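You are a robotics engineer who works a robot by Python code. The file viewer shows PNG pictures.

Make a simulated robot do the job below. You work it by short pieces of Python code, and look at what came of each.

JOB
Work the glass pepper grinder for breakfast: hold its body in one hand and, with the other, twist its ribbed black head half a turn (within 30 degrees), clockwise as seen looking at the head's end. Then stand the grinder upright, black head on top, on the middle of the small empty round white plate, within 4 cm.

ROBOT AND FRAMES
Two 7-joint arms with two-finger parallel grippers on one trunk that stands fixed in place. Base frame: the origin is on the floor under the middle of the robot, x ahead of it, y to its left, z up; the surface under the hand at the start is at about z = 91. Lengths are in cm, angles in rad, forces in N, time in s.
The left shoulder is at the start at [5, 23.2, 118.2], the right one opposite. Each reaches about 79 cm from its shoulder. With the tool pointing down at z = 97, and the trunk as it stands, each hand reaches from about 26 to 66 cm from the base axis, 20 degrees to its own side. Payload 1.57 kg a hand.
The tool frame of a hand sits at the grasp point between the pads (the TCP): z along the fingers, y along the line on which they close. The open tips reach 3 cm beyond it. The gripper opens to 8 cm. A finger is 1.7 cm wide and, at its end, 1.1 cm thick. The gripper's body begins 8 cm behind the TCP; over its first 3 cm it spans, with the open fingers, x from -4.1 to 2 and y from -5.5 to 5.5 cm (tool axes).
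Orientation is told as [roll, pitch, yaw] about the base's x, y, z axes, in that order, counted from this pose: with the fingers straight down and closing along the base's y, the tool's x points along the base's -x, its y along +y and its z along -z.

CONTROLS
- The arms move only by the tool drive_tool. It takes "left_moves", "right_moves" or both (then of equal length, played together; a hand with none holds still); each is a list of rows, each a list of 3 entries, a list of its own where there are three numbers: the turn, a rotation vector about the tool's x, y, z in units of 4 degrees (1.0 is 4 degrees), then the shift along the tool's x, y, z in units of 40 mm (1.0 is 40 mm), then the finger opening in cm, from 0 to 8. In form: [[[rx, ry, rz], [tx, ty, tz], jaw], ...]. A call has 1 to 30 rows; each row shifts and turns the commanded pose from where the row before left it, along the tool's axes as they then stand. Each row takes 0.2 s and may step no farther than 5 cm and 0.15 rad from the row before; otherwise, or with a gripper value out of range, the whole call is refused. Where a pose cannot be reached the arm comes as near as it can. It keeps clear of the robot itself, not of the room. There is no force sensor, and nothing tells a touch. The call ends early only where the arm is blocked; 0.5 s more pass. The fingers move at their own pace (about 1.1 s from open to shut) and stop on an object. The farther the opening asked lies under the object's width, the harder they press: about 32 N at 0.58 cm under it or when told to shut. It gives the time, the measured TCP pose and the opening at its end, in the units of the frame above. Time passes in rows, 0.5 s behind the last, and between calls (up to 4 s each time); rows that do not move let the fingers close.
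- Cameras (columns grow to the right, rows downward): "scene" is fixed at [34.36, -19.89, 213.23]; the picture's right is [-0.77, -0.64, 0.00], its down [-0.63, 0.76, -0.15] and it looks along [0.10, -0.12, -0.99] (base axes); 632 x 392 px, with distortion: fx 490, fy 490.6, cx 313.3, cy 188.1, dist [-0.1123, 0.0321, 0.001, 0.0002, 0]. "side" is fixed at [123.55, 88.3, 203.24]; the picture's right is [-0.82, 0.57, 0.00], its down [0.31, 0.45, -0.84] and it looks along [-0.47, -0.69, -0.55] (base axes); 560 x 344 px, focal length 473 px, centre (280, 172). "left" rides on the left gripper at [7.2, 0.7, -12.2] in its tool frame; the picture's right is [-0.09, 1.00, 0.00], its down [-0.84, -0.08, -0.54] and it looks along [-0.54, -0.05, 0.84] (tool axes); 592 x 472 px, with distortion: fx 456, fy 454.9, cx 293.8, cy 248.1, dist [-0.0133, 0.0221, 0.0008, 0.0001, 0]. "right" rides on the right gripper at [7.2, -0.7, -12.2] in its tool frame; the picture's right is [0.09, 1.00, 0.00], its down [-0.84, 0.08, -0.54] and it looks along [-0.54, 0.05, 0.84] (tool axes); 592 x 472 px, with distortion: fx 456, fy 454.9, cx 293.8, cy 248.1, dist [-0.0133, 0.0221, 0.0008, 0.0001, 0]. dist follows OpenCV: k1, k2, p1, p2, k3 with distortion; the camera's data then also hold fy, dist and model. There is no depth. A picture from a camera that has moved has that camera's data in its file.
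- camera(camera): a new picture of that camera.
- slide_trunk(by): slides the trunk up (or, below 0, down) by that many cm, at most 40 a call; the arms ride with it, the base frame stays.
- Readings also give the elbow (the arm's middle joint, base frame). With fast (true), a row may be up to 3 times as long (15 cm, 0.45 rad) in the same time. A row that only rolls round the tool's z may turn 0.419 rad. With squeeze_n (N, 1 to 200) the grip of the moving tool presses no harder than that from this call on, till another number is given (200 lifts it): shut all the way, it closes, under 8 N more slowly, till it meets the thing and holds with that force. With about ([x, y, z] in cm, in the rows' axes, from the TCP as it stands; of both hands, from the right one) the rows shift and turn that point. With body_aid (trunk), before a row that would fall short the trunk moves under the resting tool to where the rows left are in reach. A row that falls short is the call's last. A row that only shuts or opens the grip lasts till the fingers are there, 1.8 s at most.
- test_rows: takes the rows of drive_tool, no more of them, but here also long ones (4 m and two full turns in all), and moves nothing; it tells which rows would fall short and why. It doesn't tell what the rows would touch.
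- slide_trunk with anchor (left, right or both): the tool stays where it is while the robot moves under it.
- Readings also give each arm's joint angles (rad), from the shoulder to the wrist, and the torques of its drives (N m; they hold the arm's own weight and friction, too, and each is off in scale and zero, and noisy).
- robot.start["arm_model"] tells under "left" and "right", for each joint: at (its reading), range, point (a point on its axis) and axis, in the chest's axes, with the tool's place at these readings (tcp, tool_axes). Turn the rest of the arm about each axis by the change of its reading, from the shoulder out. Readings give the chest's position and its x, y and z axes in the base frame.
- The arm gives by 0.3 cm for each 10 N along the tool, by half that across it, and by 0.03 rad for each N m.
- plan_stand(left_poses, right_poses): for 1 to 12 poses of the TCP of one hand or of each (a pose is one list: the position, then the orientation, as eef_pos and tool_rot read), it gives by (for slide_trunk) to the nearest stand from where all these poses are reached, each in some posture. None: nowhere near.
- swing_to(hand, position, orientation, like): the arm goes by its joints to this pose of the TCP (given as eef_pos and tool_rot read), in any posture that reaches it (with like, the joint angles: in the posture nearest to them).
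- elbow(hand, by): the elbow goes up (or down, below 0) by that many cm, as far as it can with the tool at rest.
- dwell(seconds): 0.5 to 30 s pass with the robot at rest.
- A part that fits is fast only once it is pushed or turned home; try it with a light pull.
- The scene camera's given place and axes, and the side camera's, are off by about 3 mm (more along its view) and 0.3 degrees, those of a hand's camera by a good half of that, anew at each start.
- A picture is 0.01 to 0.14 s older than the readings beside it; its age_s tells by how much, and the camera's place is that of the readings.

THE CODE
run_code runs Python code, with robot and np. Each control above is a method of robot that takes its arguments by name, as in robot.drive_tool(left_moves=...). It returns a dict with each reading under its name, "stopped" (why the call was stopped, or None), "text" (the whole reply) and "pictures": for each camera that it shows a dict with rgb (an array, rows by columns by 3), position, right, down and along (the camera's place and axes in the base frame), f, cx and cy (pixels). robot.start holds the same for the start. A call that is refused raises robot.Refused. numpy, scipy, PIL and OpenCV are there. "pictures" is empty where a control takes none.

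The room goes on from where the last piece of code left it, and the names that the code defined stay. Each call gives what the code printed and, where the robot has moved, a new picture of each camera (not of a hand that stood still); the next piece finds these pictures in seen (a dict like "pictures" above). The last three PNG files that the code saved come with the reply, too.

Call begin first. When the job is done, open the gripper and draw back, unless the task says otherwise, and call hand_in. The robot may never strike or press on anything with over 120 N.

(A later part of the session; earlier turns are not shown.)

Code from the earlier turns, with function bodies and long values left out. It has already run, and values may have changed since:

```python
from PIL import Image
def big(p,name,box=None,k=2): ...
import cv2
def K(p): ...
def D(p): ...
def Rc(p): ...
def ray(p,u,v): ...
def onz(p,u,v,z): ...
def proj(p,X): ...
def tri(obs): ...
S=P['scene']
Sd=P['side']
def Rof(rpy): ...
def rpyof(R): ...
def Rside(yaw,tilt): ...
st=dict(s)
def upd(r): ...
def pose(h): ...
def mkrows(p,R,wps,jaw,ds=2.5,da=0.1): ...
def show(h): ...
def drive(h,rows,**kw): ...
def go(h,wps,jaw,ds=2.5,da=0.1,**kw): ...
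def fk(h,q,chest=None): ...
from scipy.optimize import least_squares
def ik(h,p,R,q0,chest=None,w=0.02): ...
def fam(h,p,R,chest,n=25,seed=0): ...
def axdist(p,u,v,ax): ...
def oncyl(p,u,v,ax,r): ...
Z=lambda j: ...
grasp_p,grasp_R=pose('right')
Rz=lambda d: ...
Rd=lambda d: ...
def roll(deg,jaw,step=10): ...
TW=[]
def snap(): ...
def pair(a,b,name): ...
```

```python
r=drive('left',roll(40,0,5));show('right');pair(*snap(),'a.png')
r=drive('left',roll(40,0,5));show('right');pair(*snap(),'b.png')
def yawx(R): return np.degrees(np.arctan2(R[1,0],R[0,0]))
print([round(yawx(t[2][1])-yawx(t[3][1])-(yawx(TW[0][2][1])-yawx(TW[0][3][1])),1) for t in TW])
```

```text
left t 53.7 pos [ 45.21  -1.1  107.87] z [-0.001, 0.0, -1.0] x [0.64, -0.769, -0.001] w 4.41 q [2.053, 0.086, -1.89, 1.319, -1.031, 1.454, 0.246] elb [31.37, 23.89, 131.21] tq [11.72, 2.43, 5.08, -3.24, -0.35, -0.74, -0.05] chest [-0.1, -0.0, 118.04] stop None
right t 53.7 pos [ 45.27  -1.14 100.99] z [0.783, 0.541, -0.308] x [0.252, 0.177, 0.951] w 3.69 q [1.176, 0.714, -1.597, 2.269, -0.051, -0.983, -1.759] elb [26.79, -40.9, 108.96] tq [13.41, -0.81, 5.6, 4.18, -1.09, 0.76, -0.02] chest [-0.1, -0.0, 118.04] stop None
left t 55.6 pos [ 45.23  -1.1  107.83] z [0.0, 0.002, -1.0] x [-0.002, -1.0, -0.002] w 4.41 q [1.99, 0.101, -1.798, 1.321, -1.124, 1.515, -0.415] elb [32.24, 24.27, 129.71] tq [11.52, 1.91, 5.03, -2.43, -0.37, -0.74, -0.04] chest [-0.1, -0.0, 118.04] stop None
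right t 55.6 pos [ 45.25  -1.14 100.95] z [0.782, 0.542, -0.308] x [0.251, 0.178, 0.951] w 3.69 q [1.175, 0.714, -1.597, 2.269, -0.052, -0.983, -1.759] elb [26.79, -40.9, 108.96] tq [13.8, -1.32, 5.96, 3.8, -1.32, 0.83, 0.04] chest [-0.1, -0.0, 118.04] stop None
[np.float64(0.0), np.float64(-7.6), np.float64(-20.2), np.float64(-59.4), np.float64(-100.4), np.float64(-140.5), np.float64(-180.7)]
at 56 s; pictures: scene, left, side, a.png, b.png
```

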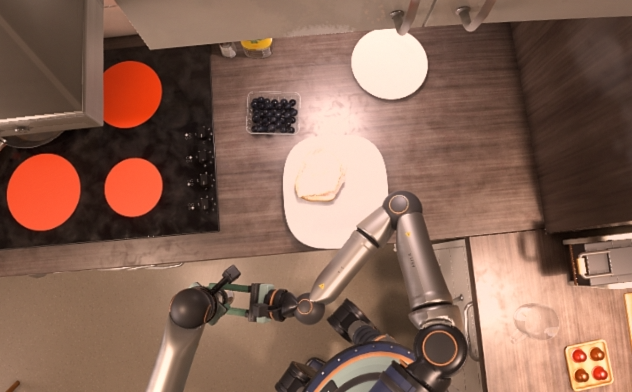

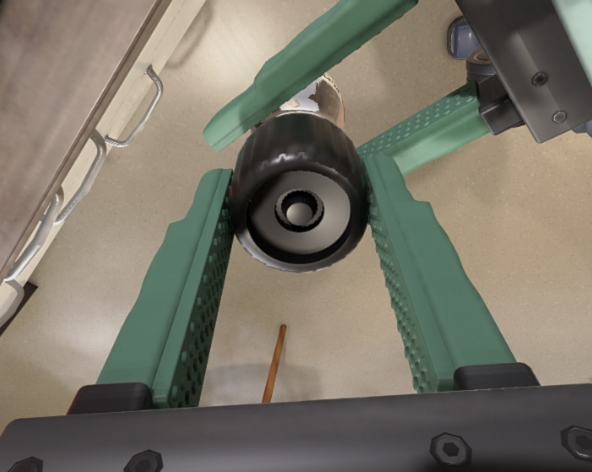

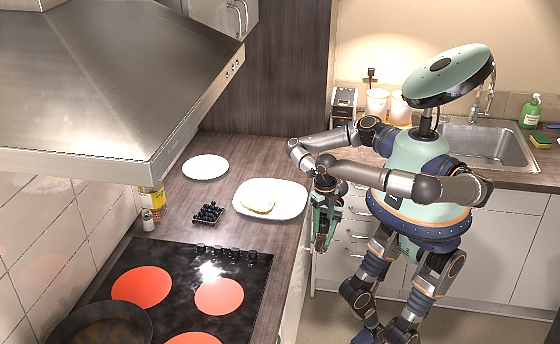

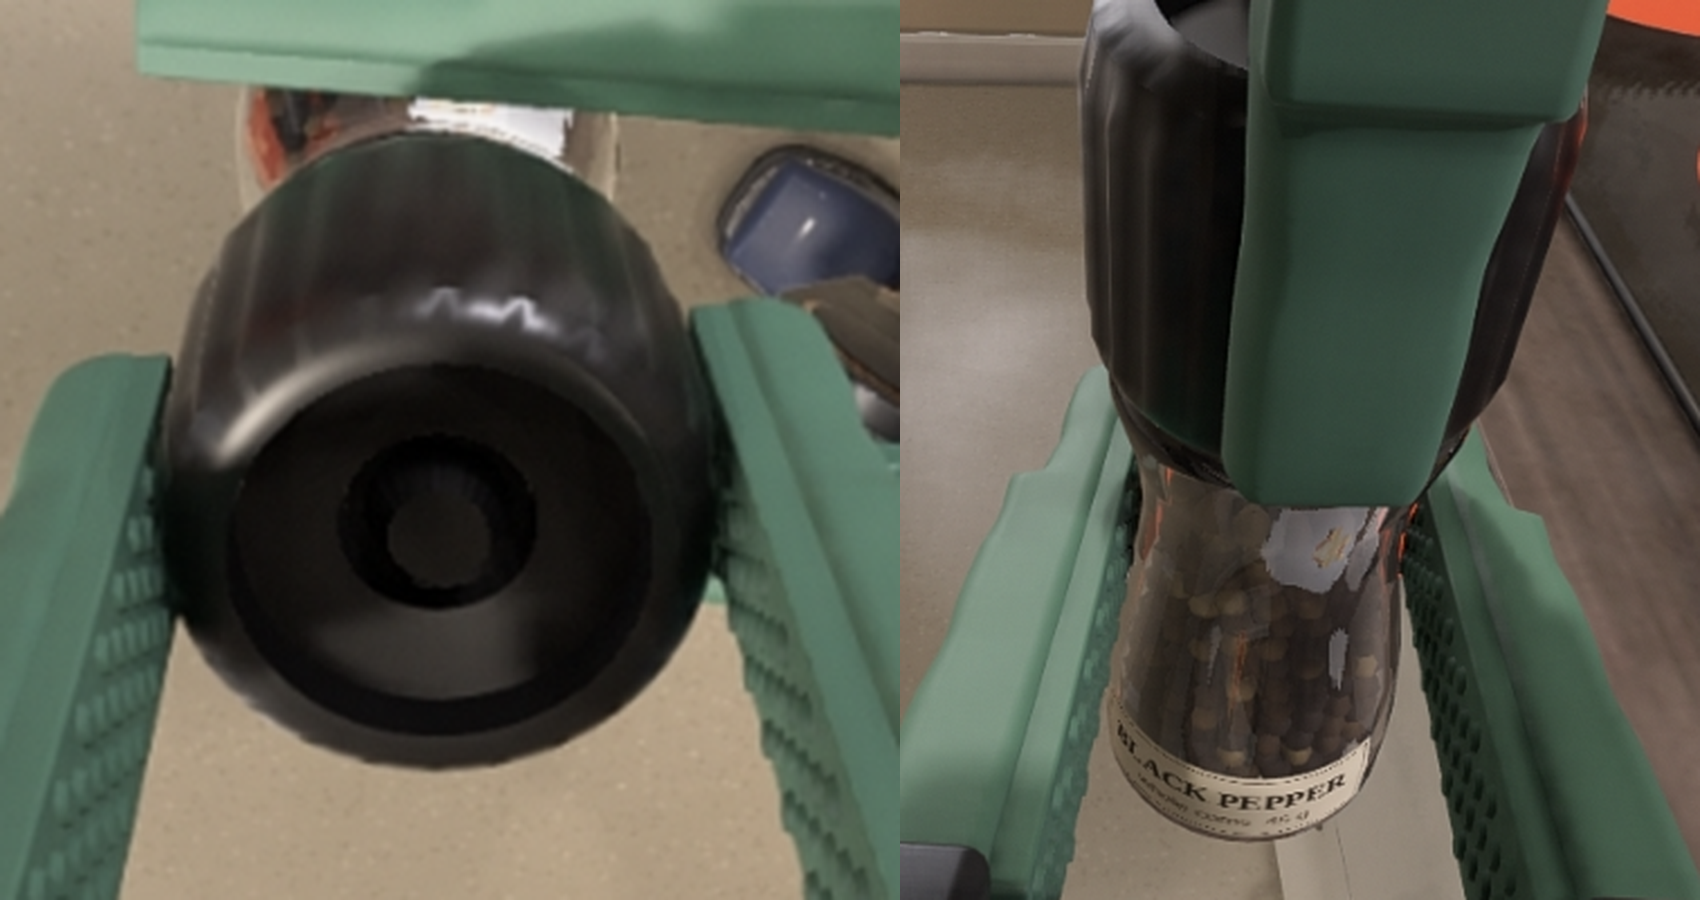

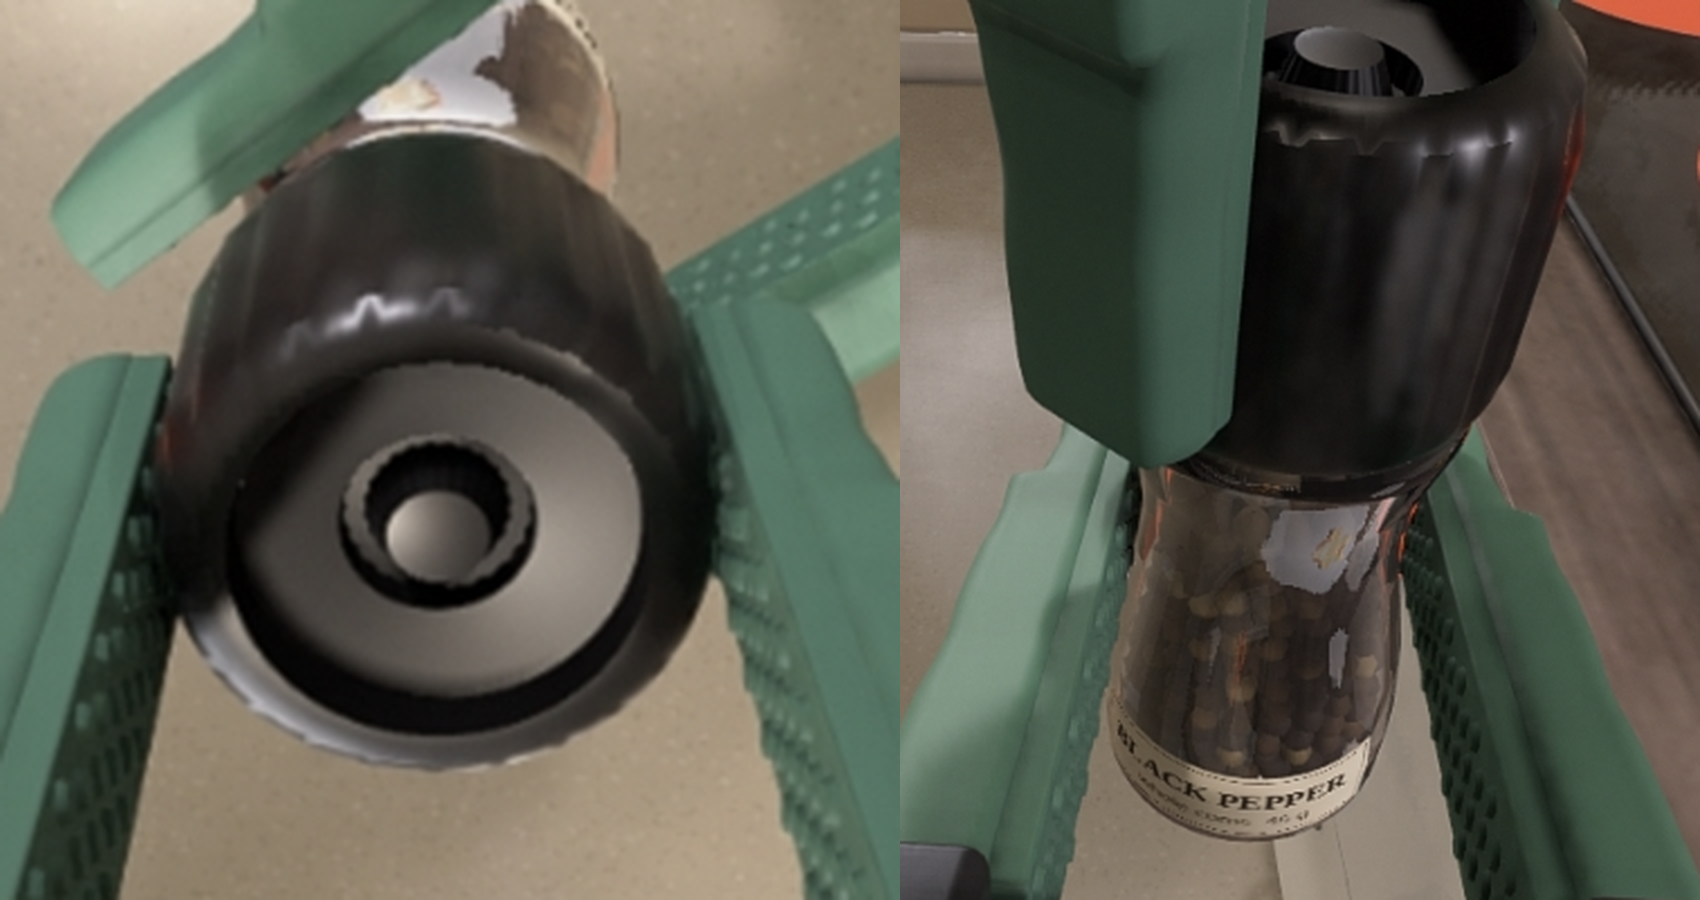

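```python
r=drive('left',[Z(7.0),Z(7.0)])
assert st['left_width']>6.5
p,R=pose('left')
r=go('left',[(p+[0,0,5],R),(p+[0,0,11],R)],7.0,ds=1.2)
p,R=pose('left')
rows=mkrows(p,R,[([40,16,120],R)],8,ds=2)
t=robot.test_rows(left_moves=rows)['text'];print(t)
if 'every row' in t: r=drive('left',rows)
show('right')
VF=robot.camera(camera='right')['pictures']['right'];big(VF,'a.png',k=2.5)
```

```text
left t 56.5 pos [ 45.38  -1.16 107.83] z [0.004, -0.005, -1.0] x [-0.001, -1.0, 0.005] w 7.02 q [1.988, 0.106, -1.798, 1.328, -1.129, 1.504, -0.414] elb [32.18, 24.34, 129.81] tq [13.04, 2.52, 4.91, -1.99, -0.03, 0.01, 0.09] chest [-0.1, -0.0, 118.04] stop None
left t 59.0 pos [ 45.15  -1.26 118.77] z [0.002, -0.005, -1.0] x [-0.001, -1.0, 0.005] w 7.02 q [2.145, 0.038, -1.707, 1.089, -1.012, 1.735, -0.515] elb [29.81, 22.17, 133.94] tq [12.43, 2.32, 4.23, -2.75, -0.09, 0.1, 0.01] chest [-0.09, 0.01, 118.03] stop None
every row is in reach
left t 61.4 pos [ 40.32  16.16 120.06] z [0.004, -0.007, -1.0] x [-0.001, -1.0, 0.007] w 7.98 q [2.236, 0.637, -1.689, 1.641, -1.016, 1.803, -0.534] elb [24.55, 39.05, 133.39] tq [10.45, -0.79, 4.66, -2.76, -0.11, 0.1, 0.0] chest [-0.02, 0.03, 118.19] stop None
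right t 61.4 pos [ 45.1   -1.1  101.11] z [0.779, 0.546, -0.308] x [0.251, 0.178, 0.951] w 3.69 q [1.175, 0.716, -1.597, 2.271, -0.052, -0.981, -1.759] elb [26.41, -41.01, 109.3] tq [12.62, 0.33, 5.28, 2.43, -1.11, 0.22, -0.02] chest [-0.02, 0.03, 118.19] stop None
at 61 s; pictures: scene, left, side, a.png
```

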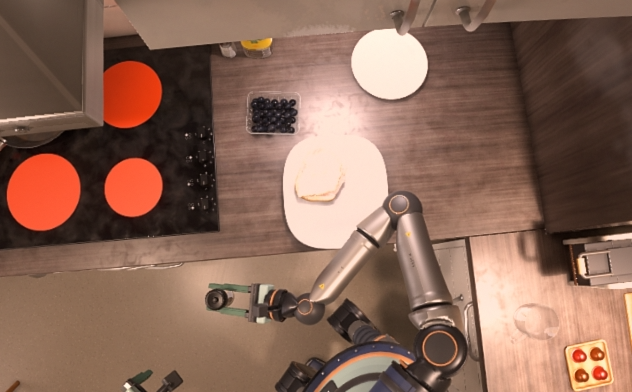

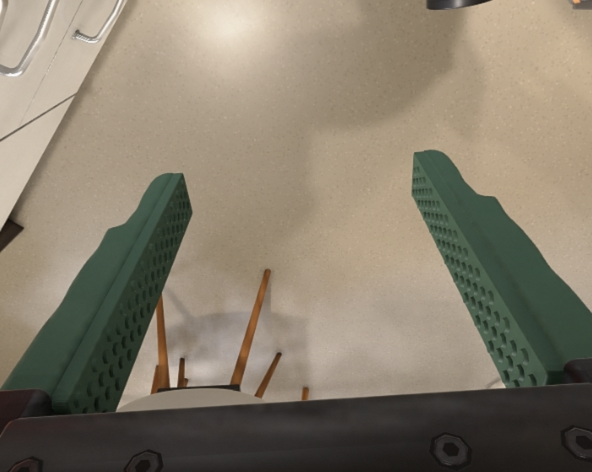

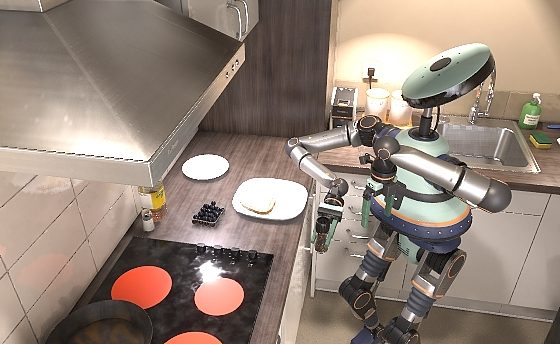

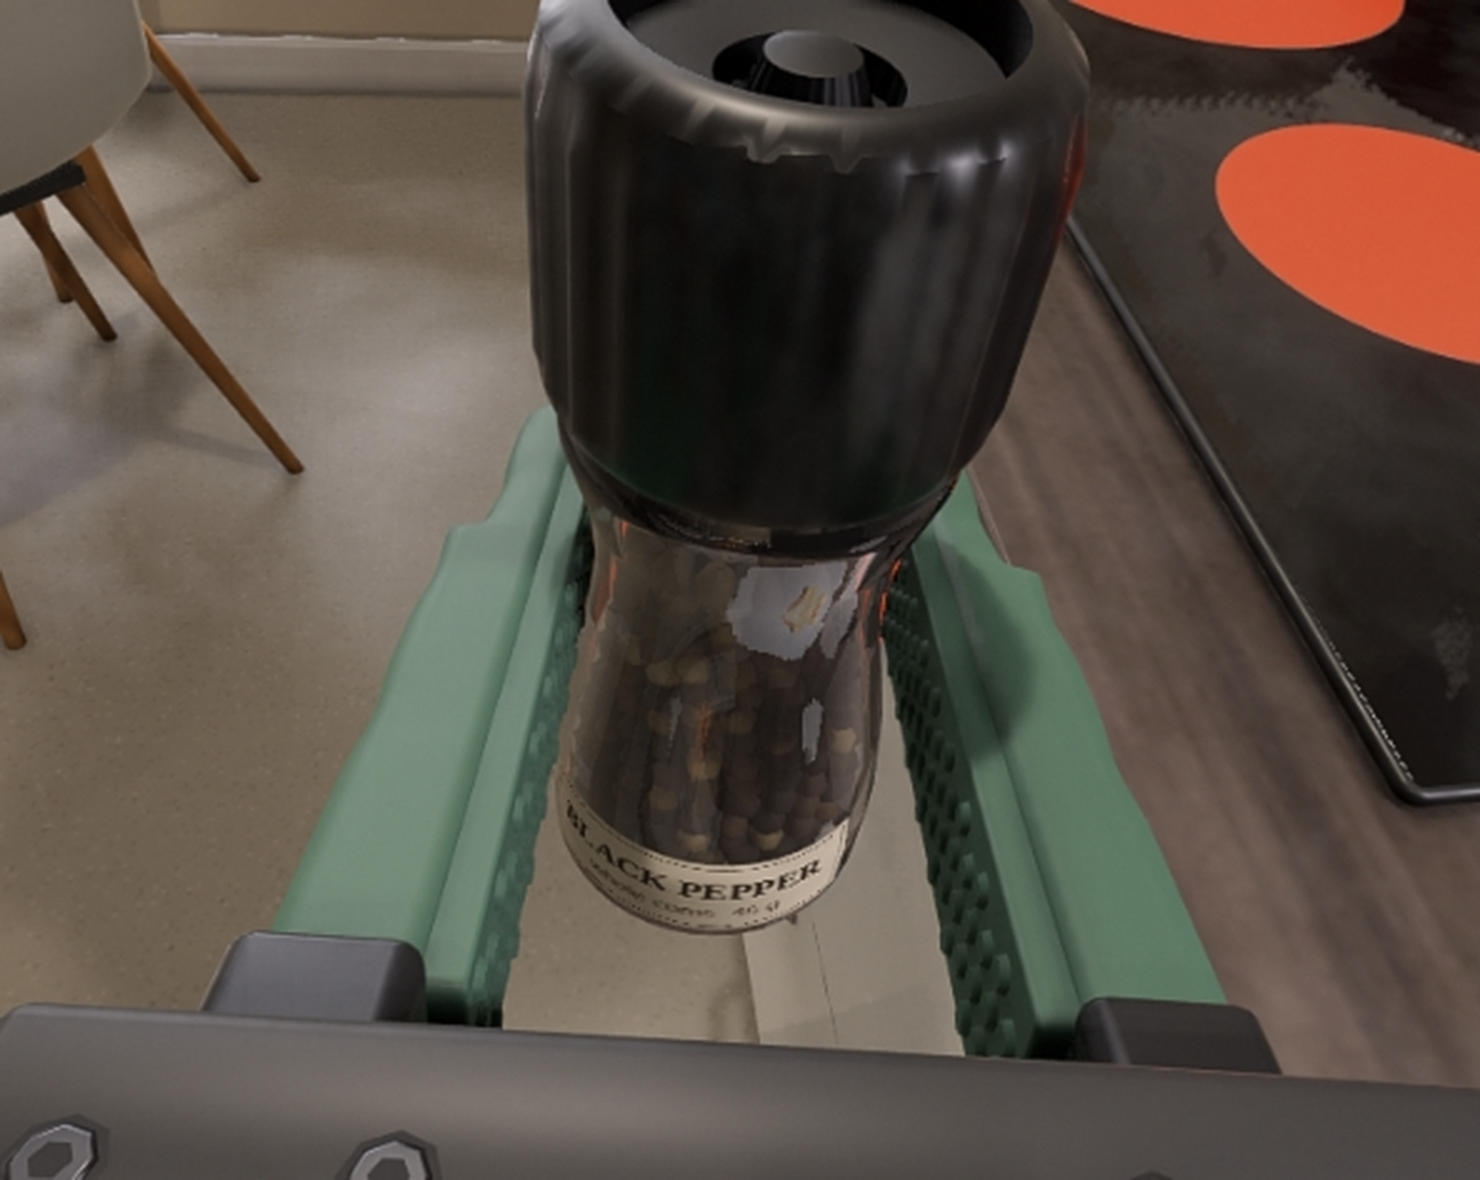

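```python
Ry=lambda yaw:Rz(yaw+25)@grasp_R
p,R=pose('right')
wps=[([50,-8,108],Ry(22)),([56,-28,109],Ry(-8)),([54,-48,109],Ry(-30)),([48,-64,109],Ry(-44))]
rows=mkrows(p,R,wps,0,ds=2,da=0.06)
print(len(rows))
q=np.array(st['right_joint angles'])
for a,B in wps+[([52.3,-72.6,97.3],Ry(-46))]:
    q,e=ik('right',np.array(a,float),B,q);print(q,round(e,2),fk('right',q)[2][3])
t=robot.test_rows(right_moves=mkrows(p,R,wps+[([52.3,-72.6,104],Ry(-46)),([52.3,-72.6,97],Ry(-46))],0,ds=100,da=10))['text'];print(t)
if 'every row' in t:
    r=go('right',wps[:2],0,ds=2,da=0.06)
    r=go('right',wps[2:3],0,ds=2,da=0.06)
    PA=robot.camera(camera='right')['pictures']['right'];big(PA,'a.png',k=2)
```

```text
37
[ 1.35  0.83 -1.48  2.28  0.21 -1.1  -1.79] 0.0 [ 25.9  -43.49 113.58]
[ 1.36  1.1  -1.43  2.14  0.24 -1.19 -1.71] 0.0 [ 19.76 -48.57 115.32]
[ 1.35  1.4  -1.42  1.98  0.26 -1.11 -1.68] 0.0 [ 11.77 -51.88 116.96]
[ 1.34  1.63 -1.44  1.79  0.3  -0.93 -1.68] 0.0 [  5.33 -52.69 118.37]
[ 1.11  1.34 -1.5   1.17  0.04 -0.58 -1.34] 0.0 [ 12.83 -51.38 114.44]
every row is in reach
right t 65.2 pos [ 55.79 -28.24 109.1 ] z [0.941, -0.136, -0.31] x [0.307, -0.044, 0.951] w 3.69 q [1.379, 1.11, -1.447, 2.149, 0.243, -1.199, -1.705] elb [19.48, -48.61, 115.42] tq [12.07, 0.93, 5.95, 0.93, -1.35, 0.07, -0.02] chest [-0.04, 0.04, 118.15] stop None
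right t 67.5 pos [ 53.99 -47.85 108.85] z [0.825, -0.475, -0.306] x [0.266, -0.151, 0.952] w 3.69 q [1.316, 1.398, -1.388, 1.983, 0.257, -1.115, -1.677] elb [11.73, -52.15, 116.74] tq [10.14, 2.53, 6.08, 0.65, -1.3, 0.07, 0.03] chest [-0.03, 0.03, 118.15] stop None
at 68 s; pictures: scene, right, side, a.png
```

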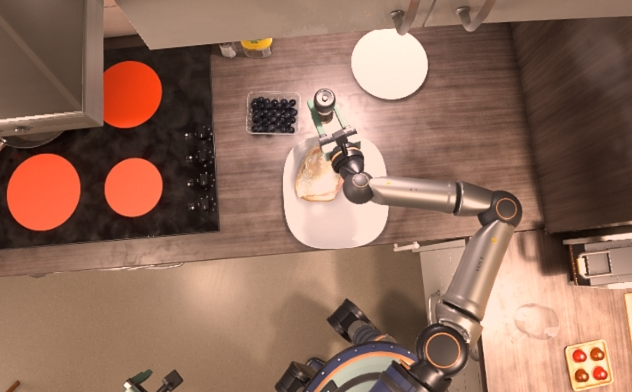

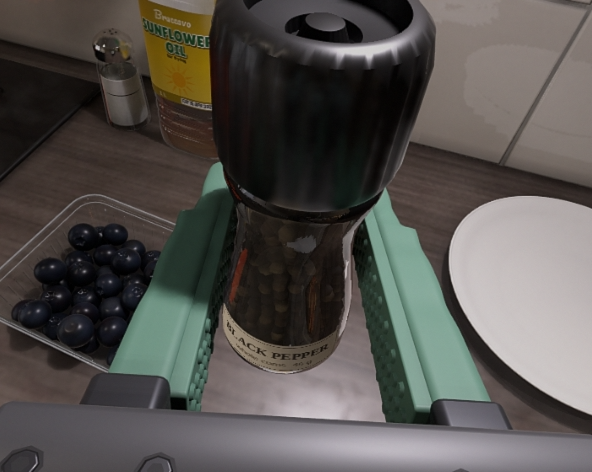

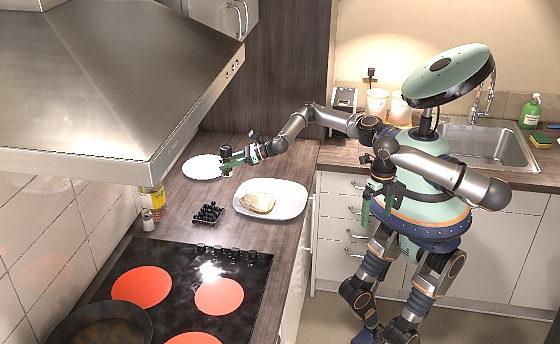

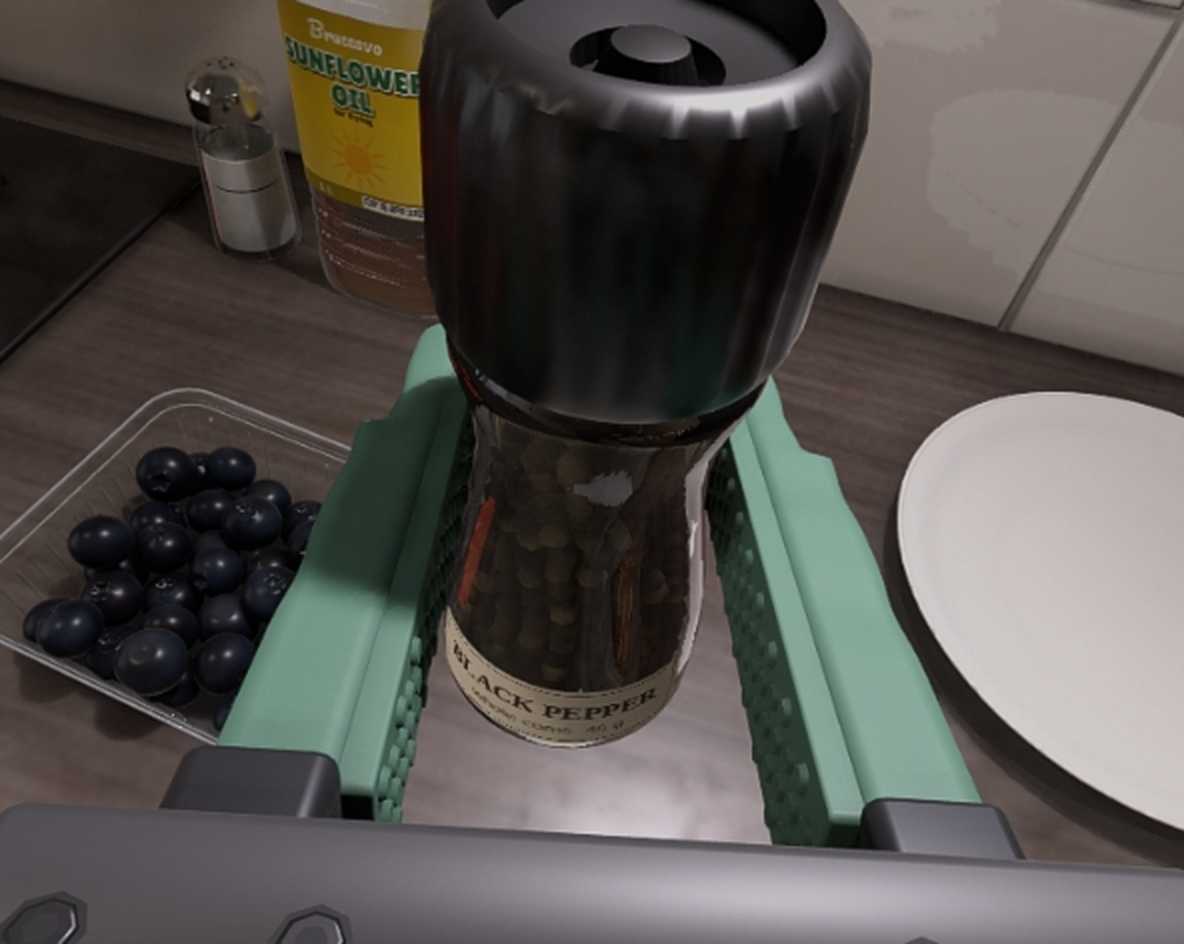

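```python
def outline(p,seed,thr):
    g=cv2.cvtColor(np.asarray(p['rgb']),cv2.COLOR_RGB2GRAY);m=(g>thr).astype(np.uint8)
    n,lab=cv2.connectedComponents(m,connectivity=4);m=(lab==lab[seed[1],seed[0]]).astype(np.uint8)
    return max(cv2.findContours(m,cv2.RETR_EXTERNAL,cv2.CHAIN_APPROX_NONE)[0],key=len)[:,0].astype(float)
cs=outline(S,(390,65),205);cs=cs[cs[:,1]>40]
cd=outline(Sd,(205,167),215)
ca=np.array([(897,520),(905,470),(935,428),(990,400),(1060,391),(1130,400),(1180,414),(905,575),(935,640),(990,705),(1060,762),(1130,805),(1180,829)])/2
def fitplate(sets):
    def f(x):
        out=[]
        for p,c in sets:
            c=c[::max(1,len(c)//20)]
            out+=[np.linalg.norm(onz(p,u,v,x[2])[:2]-x[:2])-x[3] for u,v in c]
        return out
    r=least_squares(f,[52,-72,92.5,10]);return r.x,np.std(r.fun)
print(fitplate([(S,cs),(Sd,cd),(PA,ca)]),fitplate([(S,cs),(PA,ca)]),fitplate([(S,cs),(Sd,cd)]))
r=go('right',[([51,-62,108],Ry(-42)),([52.0,-72.5,104],Ry(-46))],0,ds=1.5,da=0.05)
upd(robot.dwell(seconds=0.5))
PB=robot.camera(camera='right')['pictures']['right'];big(PB,'a.png',k=2)
big(robot.camera(camera='side')['pictures']['side'],'b.png',(160,110,290,200),k=9)
big(robot.camera(camera='scene')['pictures']['scene'],'c.png',(330,0,460,130),k=7)
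```

```text
(array([ 52.28, -72.48,  93.19,   9.76]), np.float64(0.2679736600949195)) (array([ 52.38, -72.7 ,  92.7 ,   9.8 ]), np.float64(0.21528732295026035)) (array([ 52.47, -72.45,  93.33,   9.79]), np.float64(0.1830450887844288))
right t 71.6 pos [ 52.14 -72.45 104.02] z [0.663, -0.685, -0.303] x [0.211, -0.218, 0.953] w 3.69 q [1.176, 1.426, -1.374, 1.285, 0.248, -0.641, -1.646] elb [10.86, -52.3, 116.32] tq [10.85, 5.03, 5.99, -0.35, -0.68, -0.01, -0.06] chest [-0.04, 0.03, 118.15] stop None
at 72 s; pictures: scene, right, side, a.png, b.png, c.png
```

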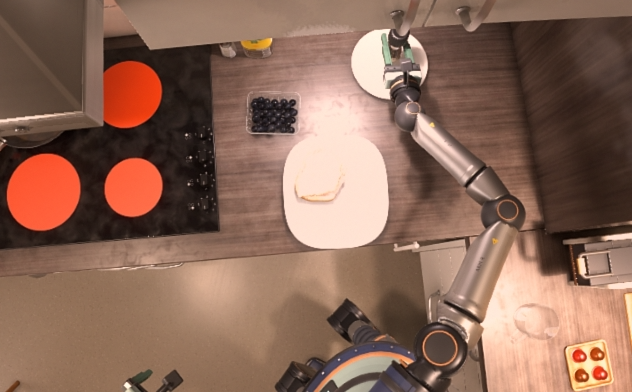

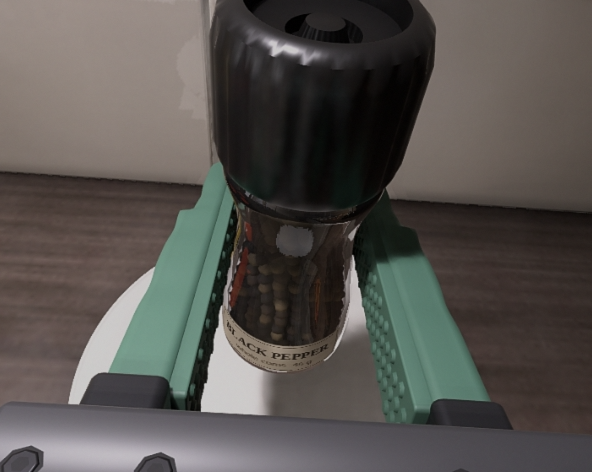

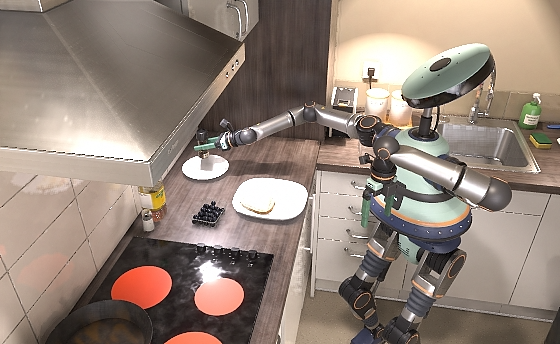

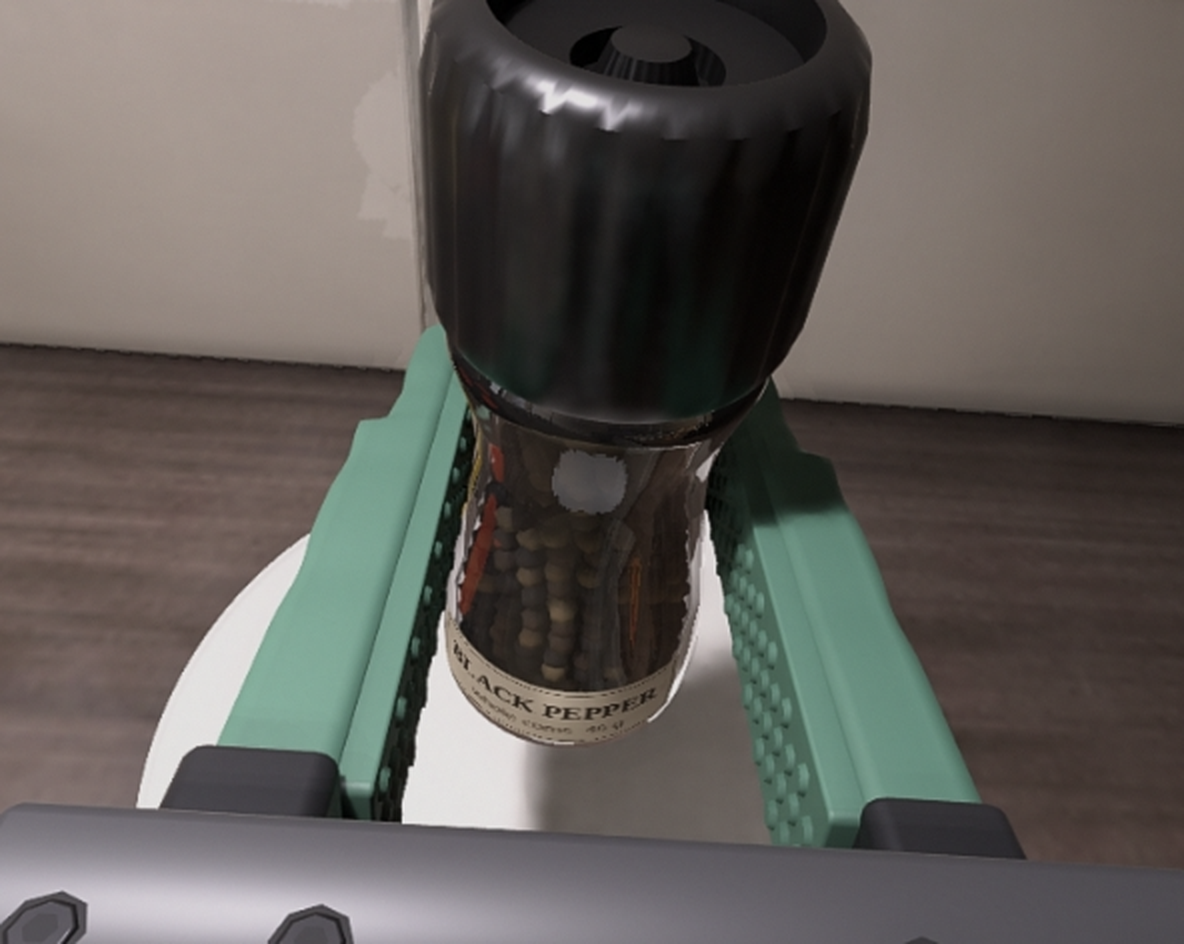

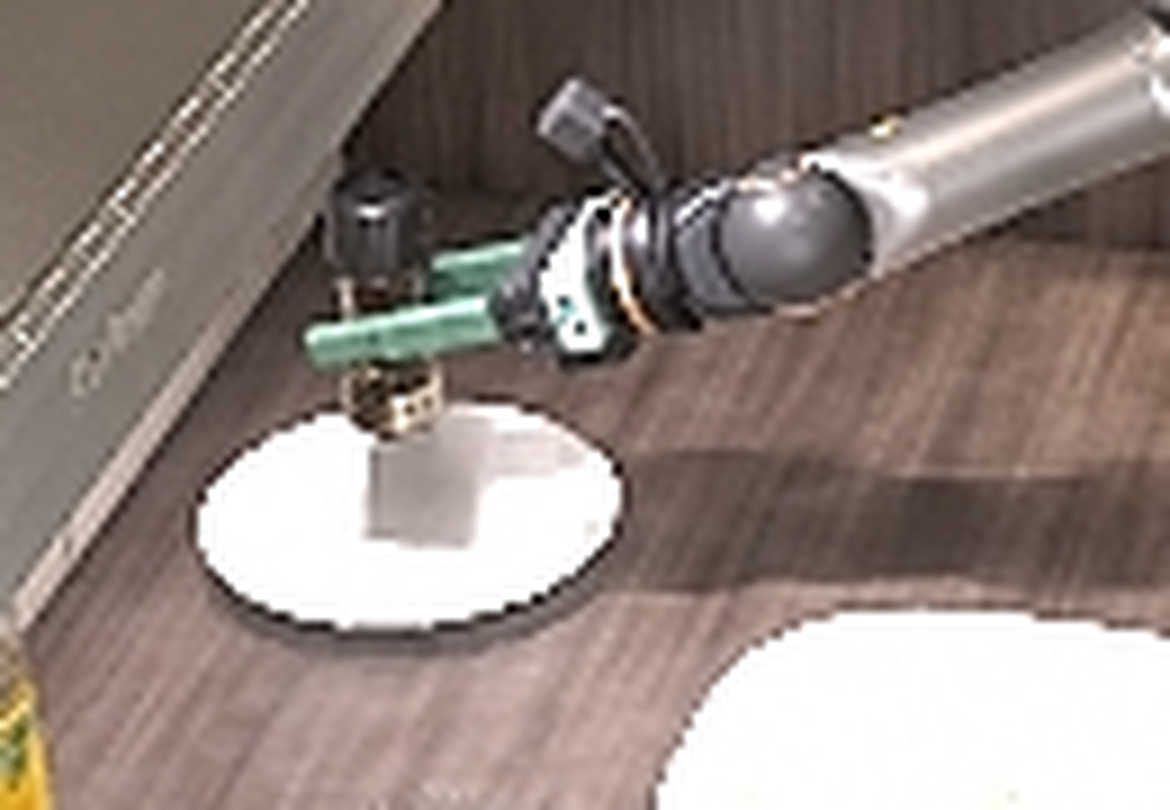

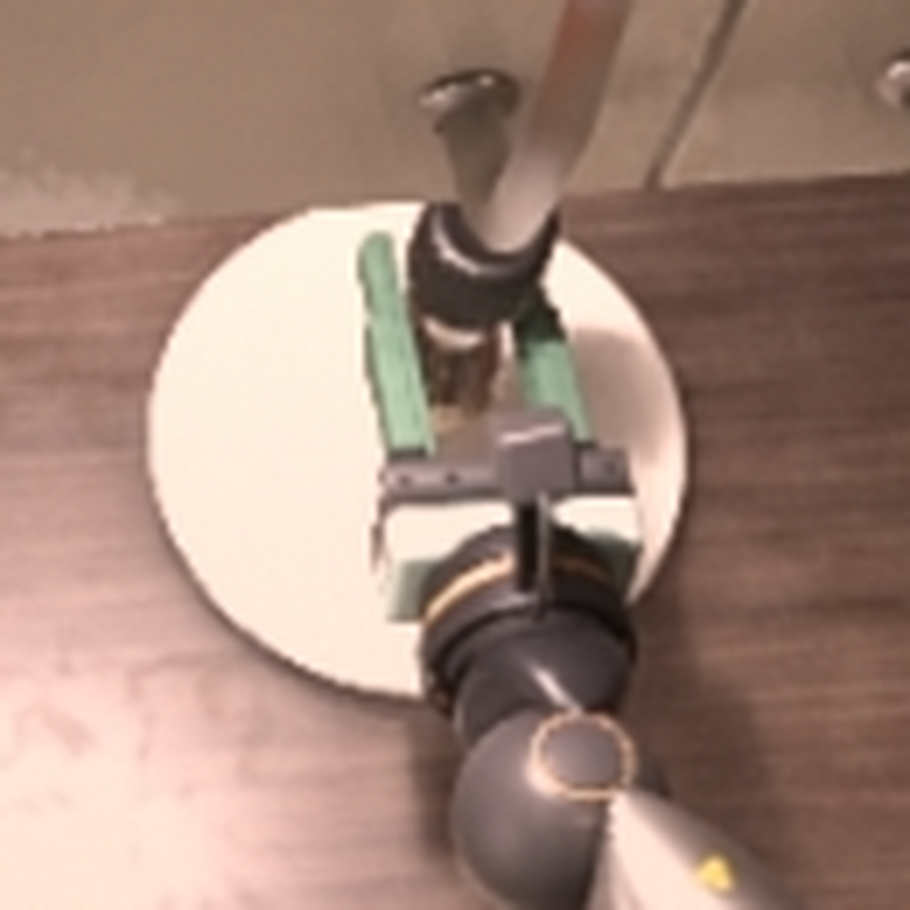

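```python
def Jz(h):
    q=np.array(st[h+'_joint angles']);a=fk(h,q)[0]
    return np.array([(fk(h,q+1e-4*np.eye(7)[i])[0]-a)/1e-4/100 for i in range(7)])
r=go('right',[([52.2,-72.5,100],Ry(-46))],0,ds=0.8,da=0.05)
r=go('right',[([52.2,-72.5,98.9],Ry(-46))],0,ds=0.3,da=0.05)
J=Jz('right');print(J[:,2].round(3).tolist())
wt=1/np.array([.5,.5,.25,.3,.1,.1,.1])**2
def step(dz,jaw=0):
    p,R=pose('right')
    r=upd(robot.drive_tool(right_moves=[[[0,0,0],list(map(float,R.T@np.array([0,0,dz])/4)),jaw]]))
    return np.array(st['right_joint torques'])
base=[np.array(st['right_joint torques'])];cum=0
for i in range(16):
    tq=step(-0.15);cum-=0.15
    b=np.mean(base[:4],0);F=-(wt*J[:,2])@(tq-b)/((wt*J[:,2])@J[:,2])
    print(i,round(cum,2),st['right_eef_pos'],st['right_tool_rot'],tq,'F',round(F,1),st['stopped'])
    base.append(tq)
    if F>4.0 or st['stopped']: break
PC=robot.camera(camera='right')['pictures']['right'];big(PC,'a.png',k=2)
big(robot.camera(camera='side')['pictures']['side'],'b.png',(160,110,290,200),k=9)
```

```text
right t 73.7 pos [ 52.22 -72.52 100.07] z [0.661, -0.683, -0.312] x [0.216, -0.225, 0.95] w 3.69 q [1.112, 1.379, -1.426, 1.22, 0.126, -0.6, -1.466] elb [11.93, -51.76, 115.15] tq [10.18, 6.51, 5.34, -0.27, -0.87, -0.13, 0.02] chest [0.04, 0.02, 118.54] stop None
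right t 74.9 pos [ 52.08 -72.48  98.79] z [0.657, -0.688, -0.308] x [0.216, -0.219, 0.951] w 3.69 q [1.082, 1.363, -1.428, 1.208, 0.075, -0.606, -1.408] elb [12.26, -51.69, 115.05] tq [10.32, 6.73, 5.31, -0.3, -0.85, -0.22, 0.02] chest [0.04, 0.02, 118.54] stop None
[0.471, 0.231, 0.371, -0.06, -0.112, -0.033, 0.0]
0 -0.15 [52.02, -72.58, 98.81] [0.018, 1.259, 2.349] [10.19  5.97  5.34 -0.77 -0.85 -0.07  0.04] F 0.2 None
1 -0.3 [52.29, -72.59, 98.6] [0.019, 1.26, 2.351] [10.32  6.43  5.3  -0.78 -0.83 -0.08  0.04] F 0.0 None
2 -0.45 [52.19, -72.67, 98.36] [0.018, 1.258, 2.35] [10.31  6.98  5.26 -0.37 -0.85 -0.26  0.02] F -0.1 None
3 -0.6 [52.25, -72.68, 98.18] [0.018, 1.258, 2.348] [10.3   6.07  5.31 -0.81 -0.85 -0.1   0.03] F 0.1 None
4 -0.75 [52.15, -72.51, 98.04] [0.014, 1.259, 2.349] [10.4   6.2   5.22 -0.7  -0.82 -0.2   0.01] F 0.1 None
5 -0.9 [52.16, -72.71, 97.9] [0.016, 1.259, 2.351] [10.5   6.16  5.28 -0.71 -0.82 -0.21  0.01] F 0.0 None
6 -1.05 [52.28, -72.73, 97.67] [0.017, 1.26, 2.354] [10.52  6.36  5.28 -0.74 -0.81 -0.18  0.02] F 0.0 None
7 -1.2 [52.25, -72.59, 97.5] [0.017, 1.258, 2.352] [10.49  6.35  5.29 -0.69 -0.79 -0.24  0.01] F 0.0 None
8 -1.35 [52.28, -72.61, 97.33] [0.015, 1.258, 2.35] [10.54  6.36  5.25 -0.78 -0.79 -0.23  0.02] F 0.0 None
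9 -1.5 [52.19, -72.7, 97.31] [0.015, 1.258, 2.35] [10.27  6.17  5.19 -0.75 -0.82 -0.29  0.03] F 0.2 None
10 -1.65 [52.12, -72.58, 97.19] [0.011, 1.259, 2.346] [ 9.29  6.28  4.84 -1.03 -0.67 -0.21 -0.02] F 1.3 None
11 -1.8 [52.11, -72.59, 97.19] [0.011, 1.259, 2.344] [ 8.81  5.84  4.05 -0.84 -0.36 -0.11 -0.06] F 3.4 None
12 -1.95 [52.11, -72.59, 97.19] [0.009, 1.259, 2.344] [ 7.08  5.33  3.62 -0.66 -0.21 -0.03 -0.02] F 5.2 None
at 81 s; pictures: scene, right, side, a.png, b.png
```

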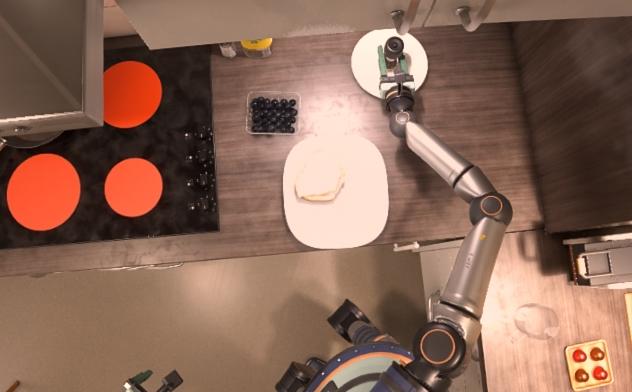

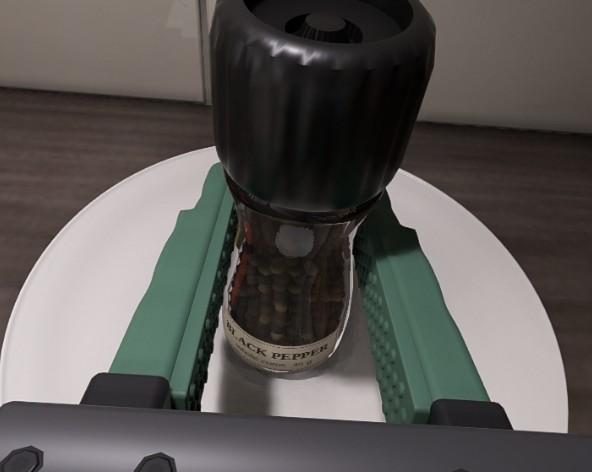

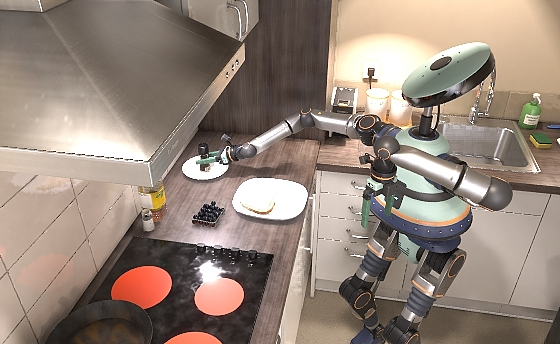

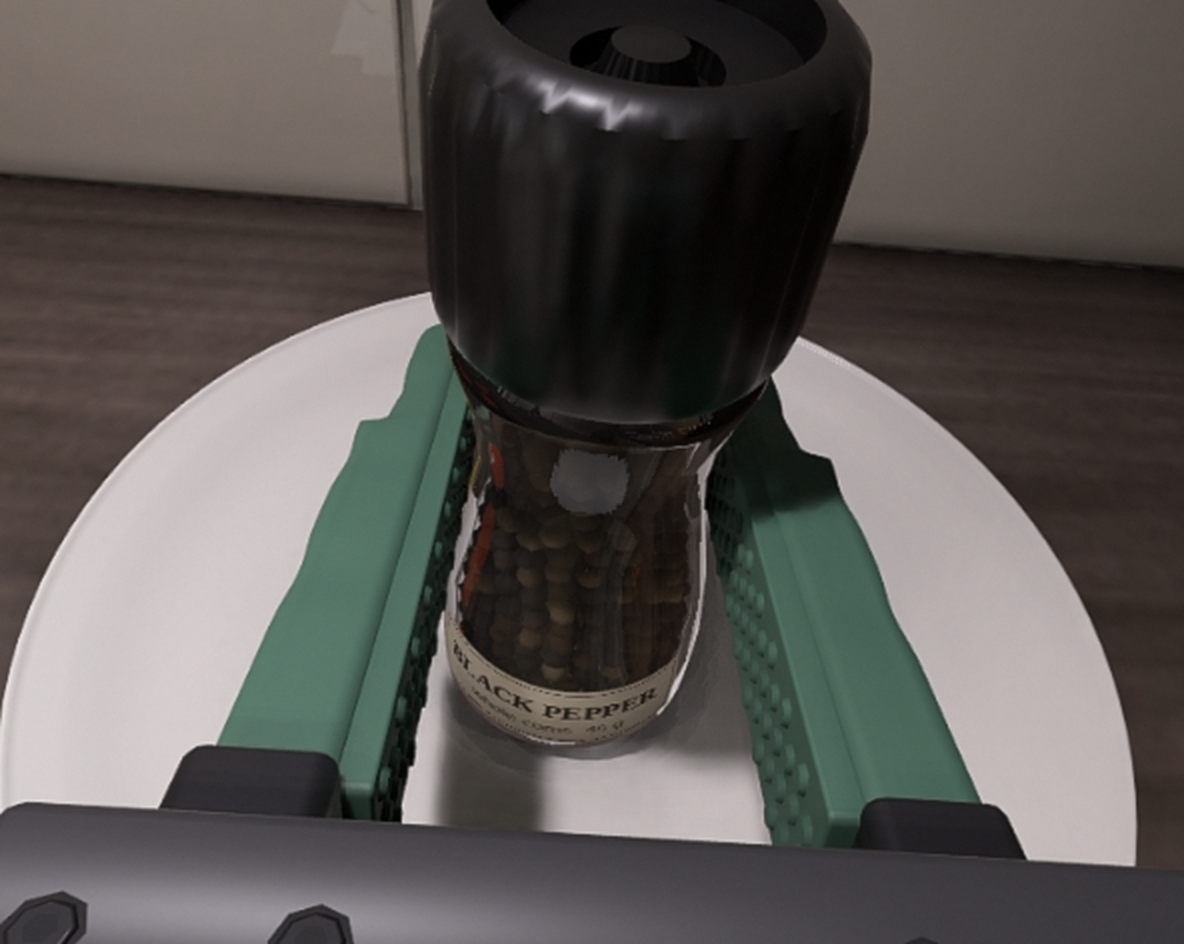

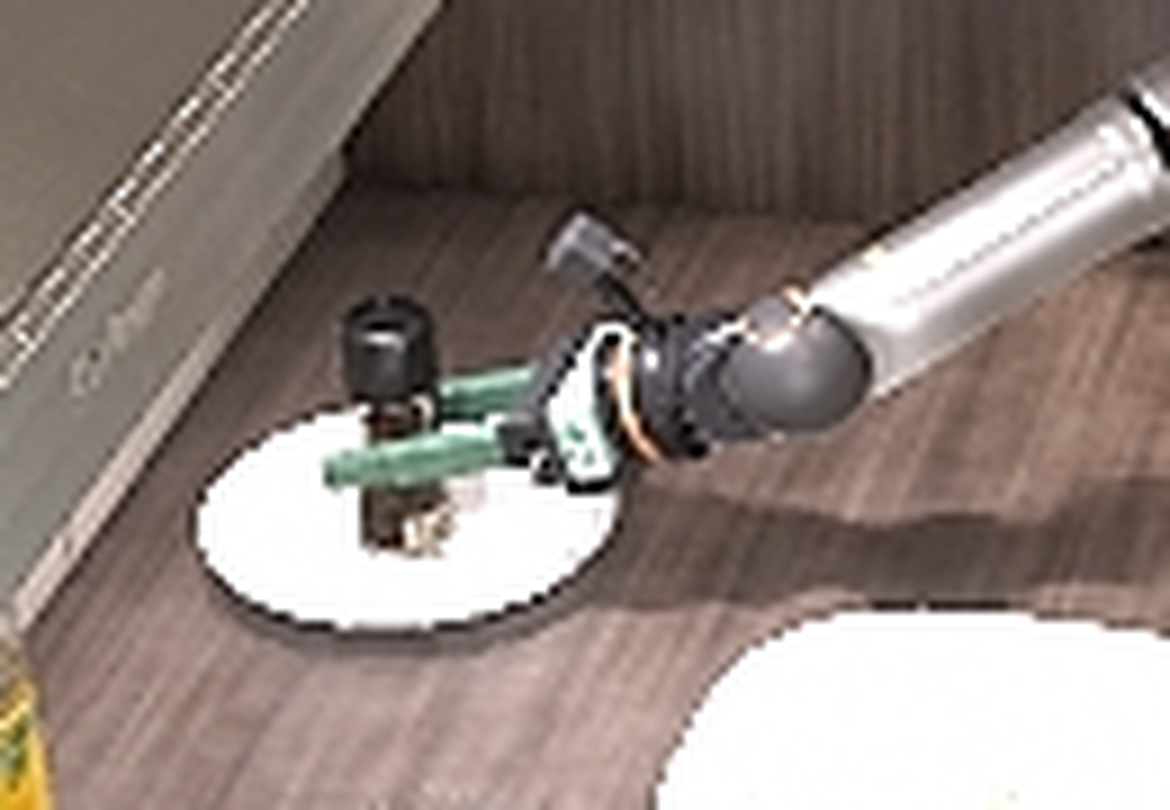

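```python
print(step(0.18))
r=drive('right',[Z(4.3),Z(4.3)])
r=drive('right',[Z(5.0),Z(6.0),Z(7.0),Z(8),Z(8)])
upd(robot.dwell(seconds=1))
PD=robot.camera(camera='right')['pictures']['right'];big(PD,'a.png',k=2)
```

```text
[ 8.87  6.32  3.76  0.06 -0.14 -0.18 -0.08]
right t 82.6 pos [ 52.17 -72.58  97.09] z [0.657, -0.689, -0.308] x [0.215, -0.22, 0.951] w 4.29 q [1.042, 1.335, -1.428, 1.168, 0.021, -0.592, -1.337] elb [12.66, -51.4, 114.13] tq [9.34, 6.35, 4.63, -0.36, -0.63, -0.17, 0.04] chest [0.03, 0.04, 118.54] stop None
right t 84.6 pos [ 52.17 -72.58  97.07] z [0.657, -0.689, -0.308] x [0.215, -0.22, 0.951] w 7.98 q [1.04, 1.335, -1.428, 1.168, 0.019, -0.592, -1.337] elb [12.66, -51.4, 114.13] tq [9.83, 6.48, 4.6, -0.49, -0.5, -0.16, -0.02] chest [0.03, 0.04, 118.54] stop None
at 86 s; pictures: scene, right, side, a.png
```

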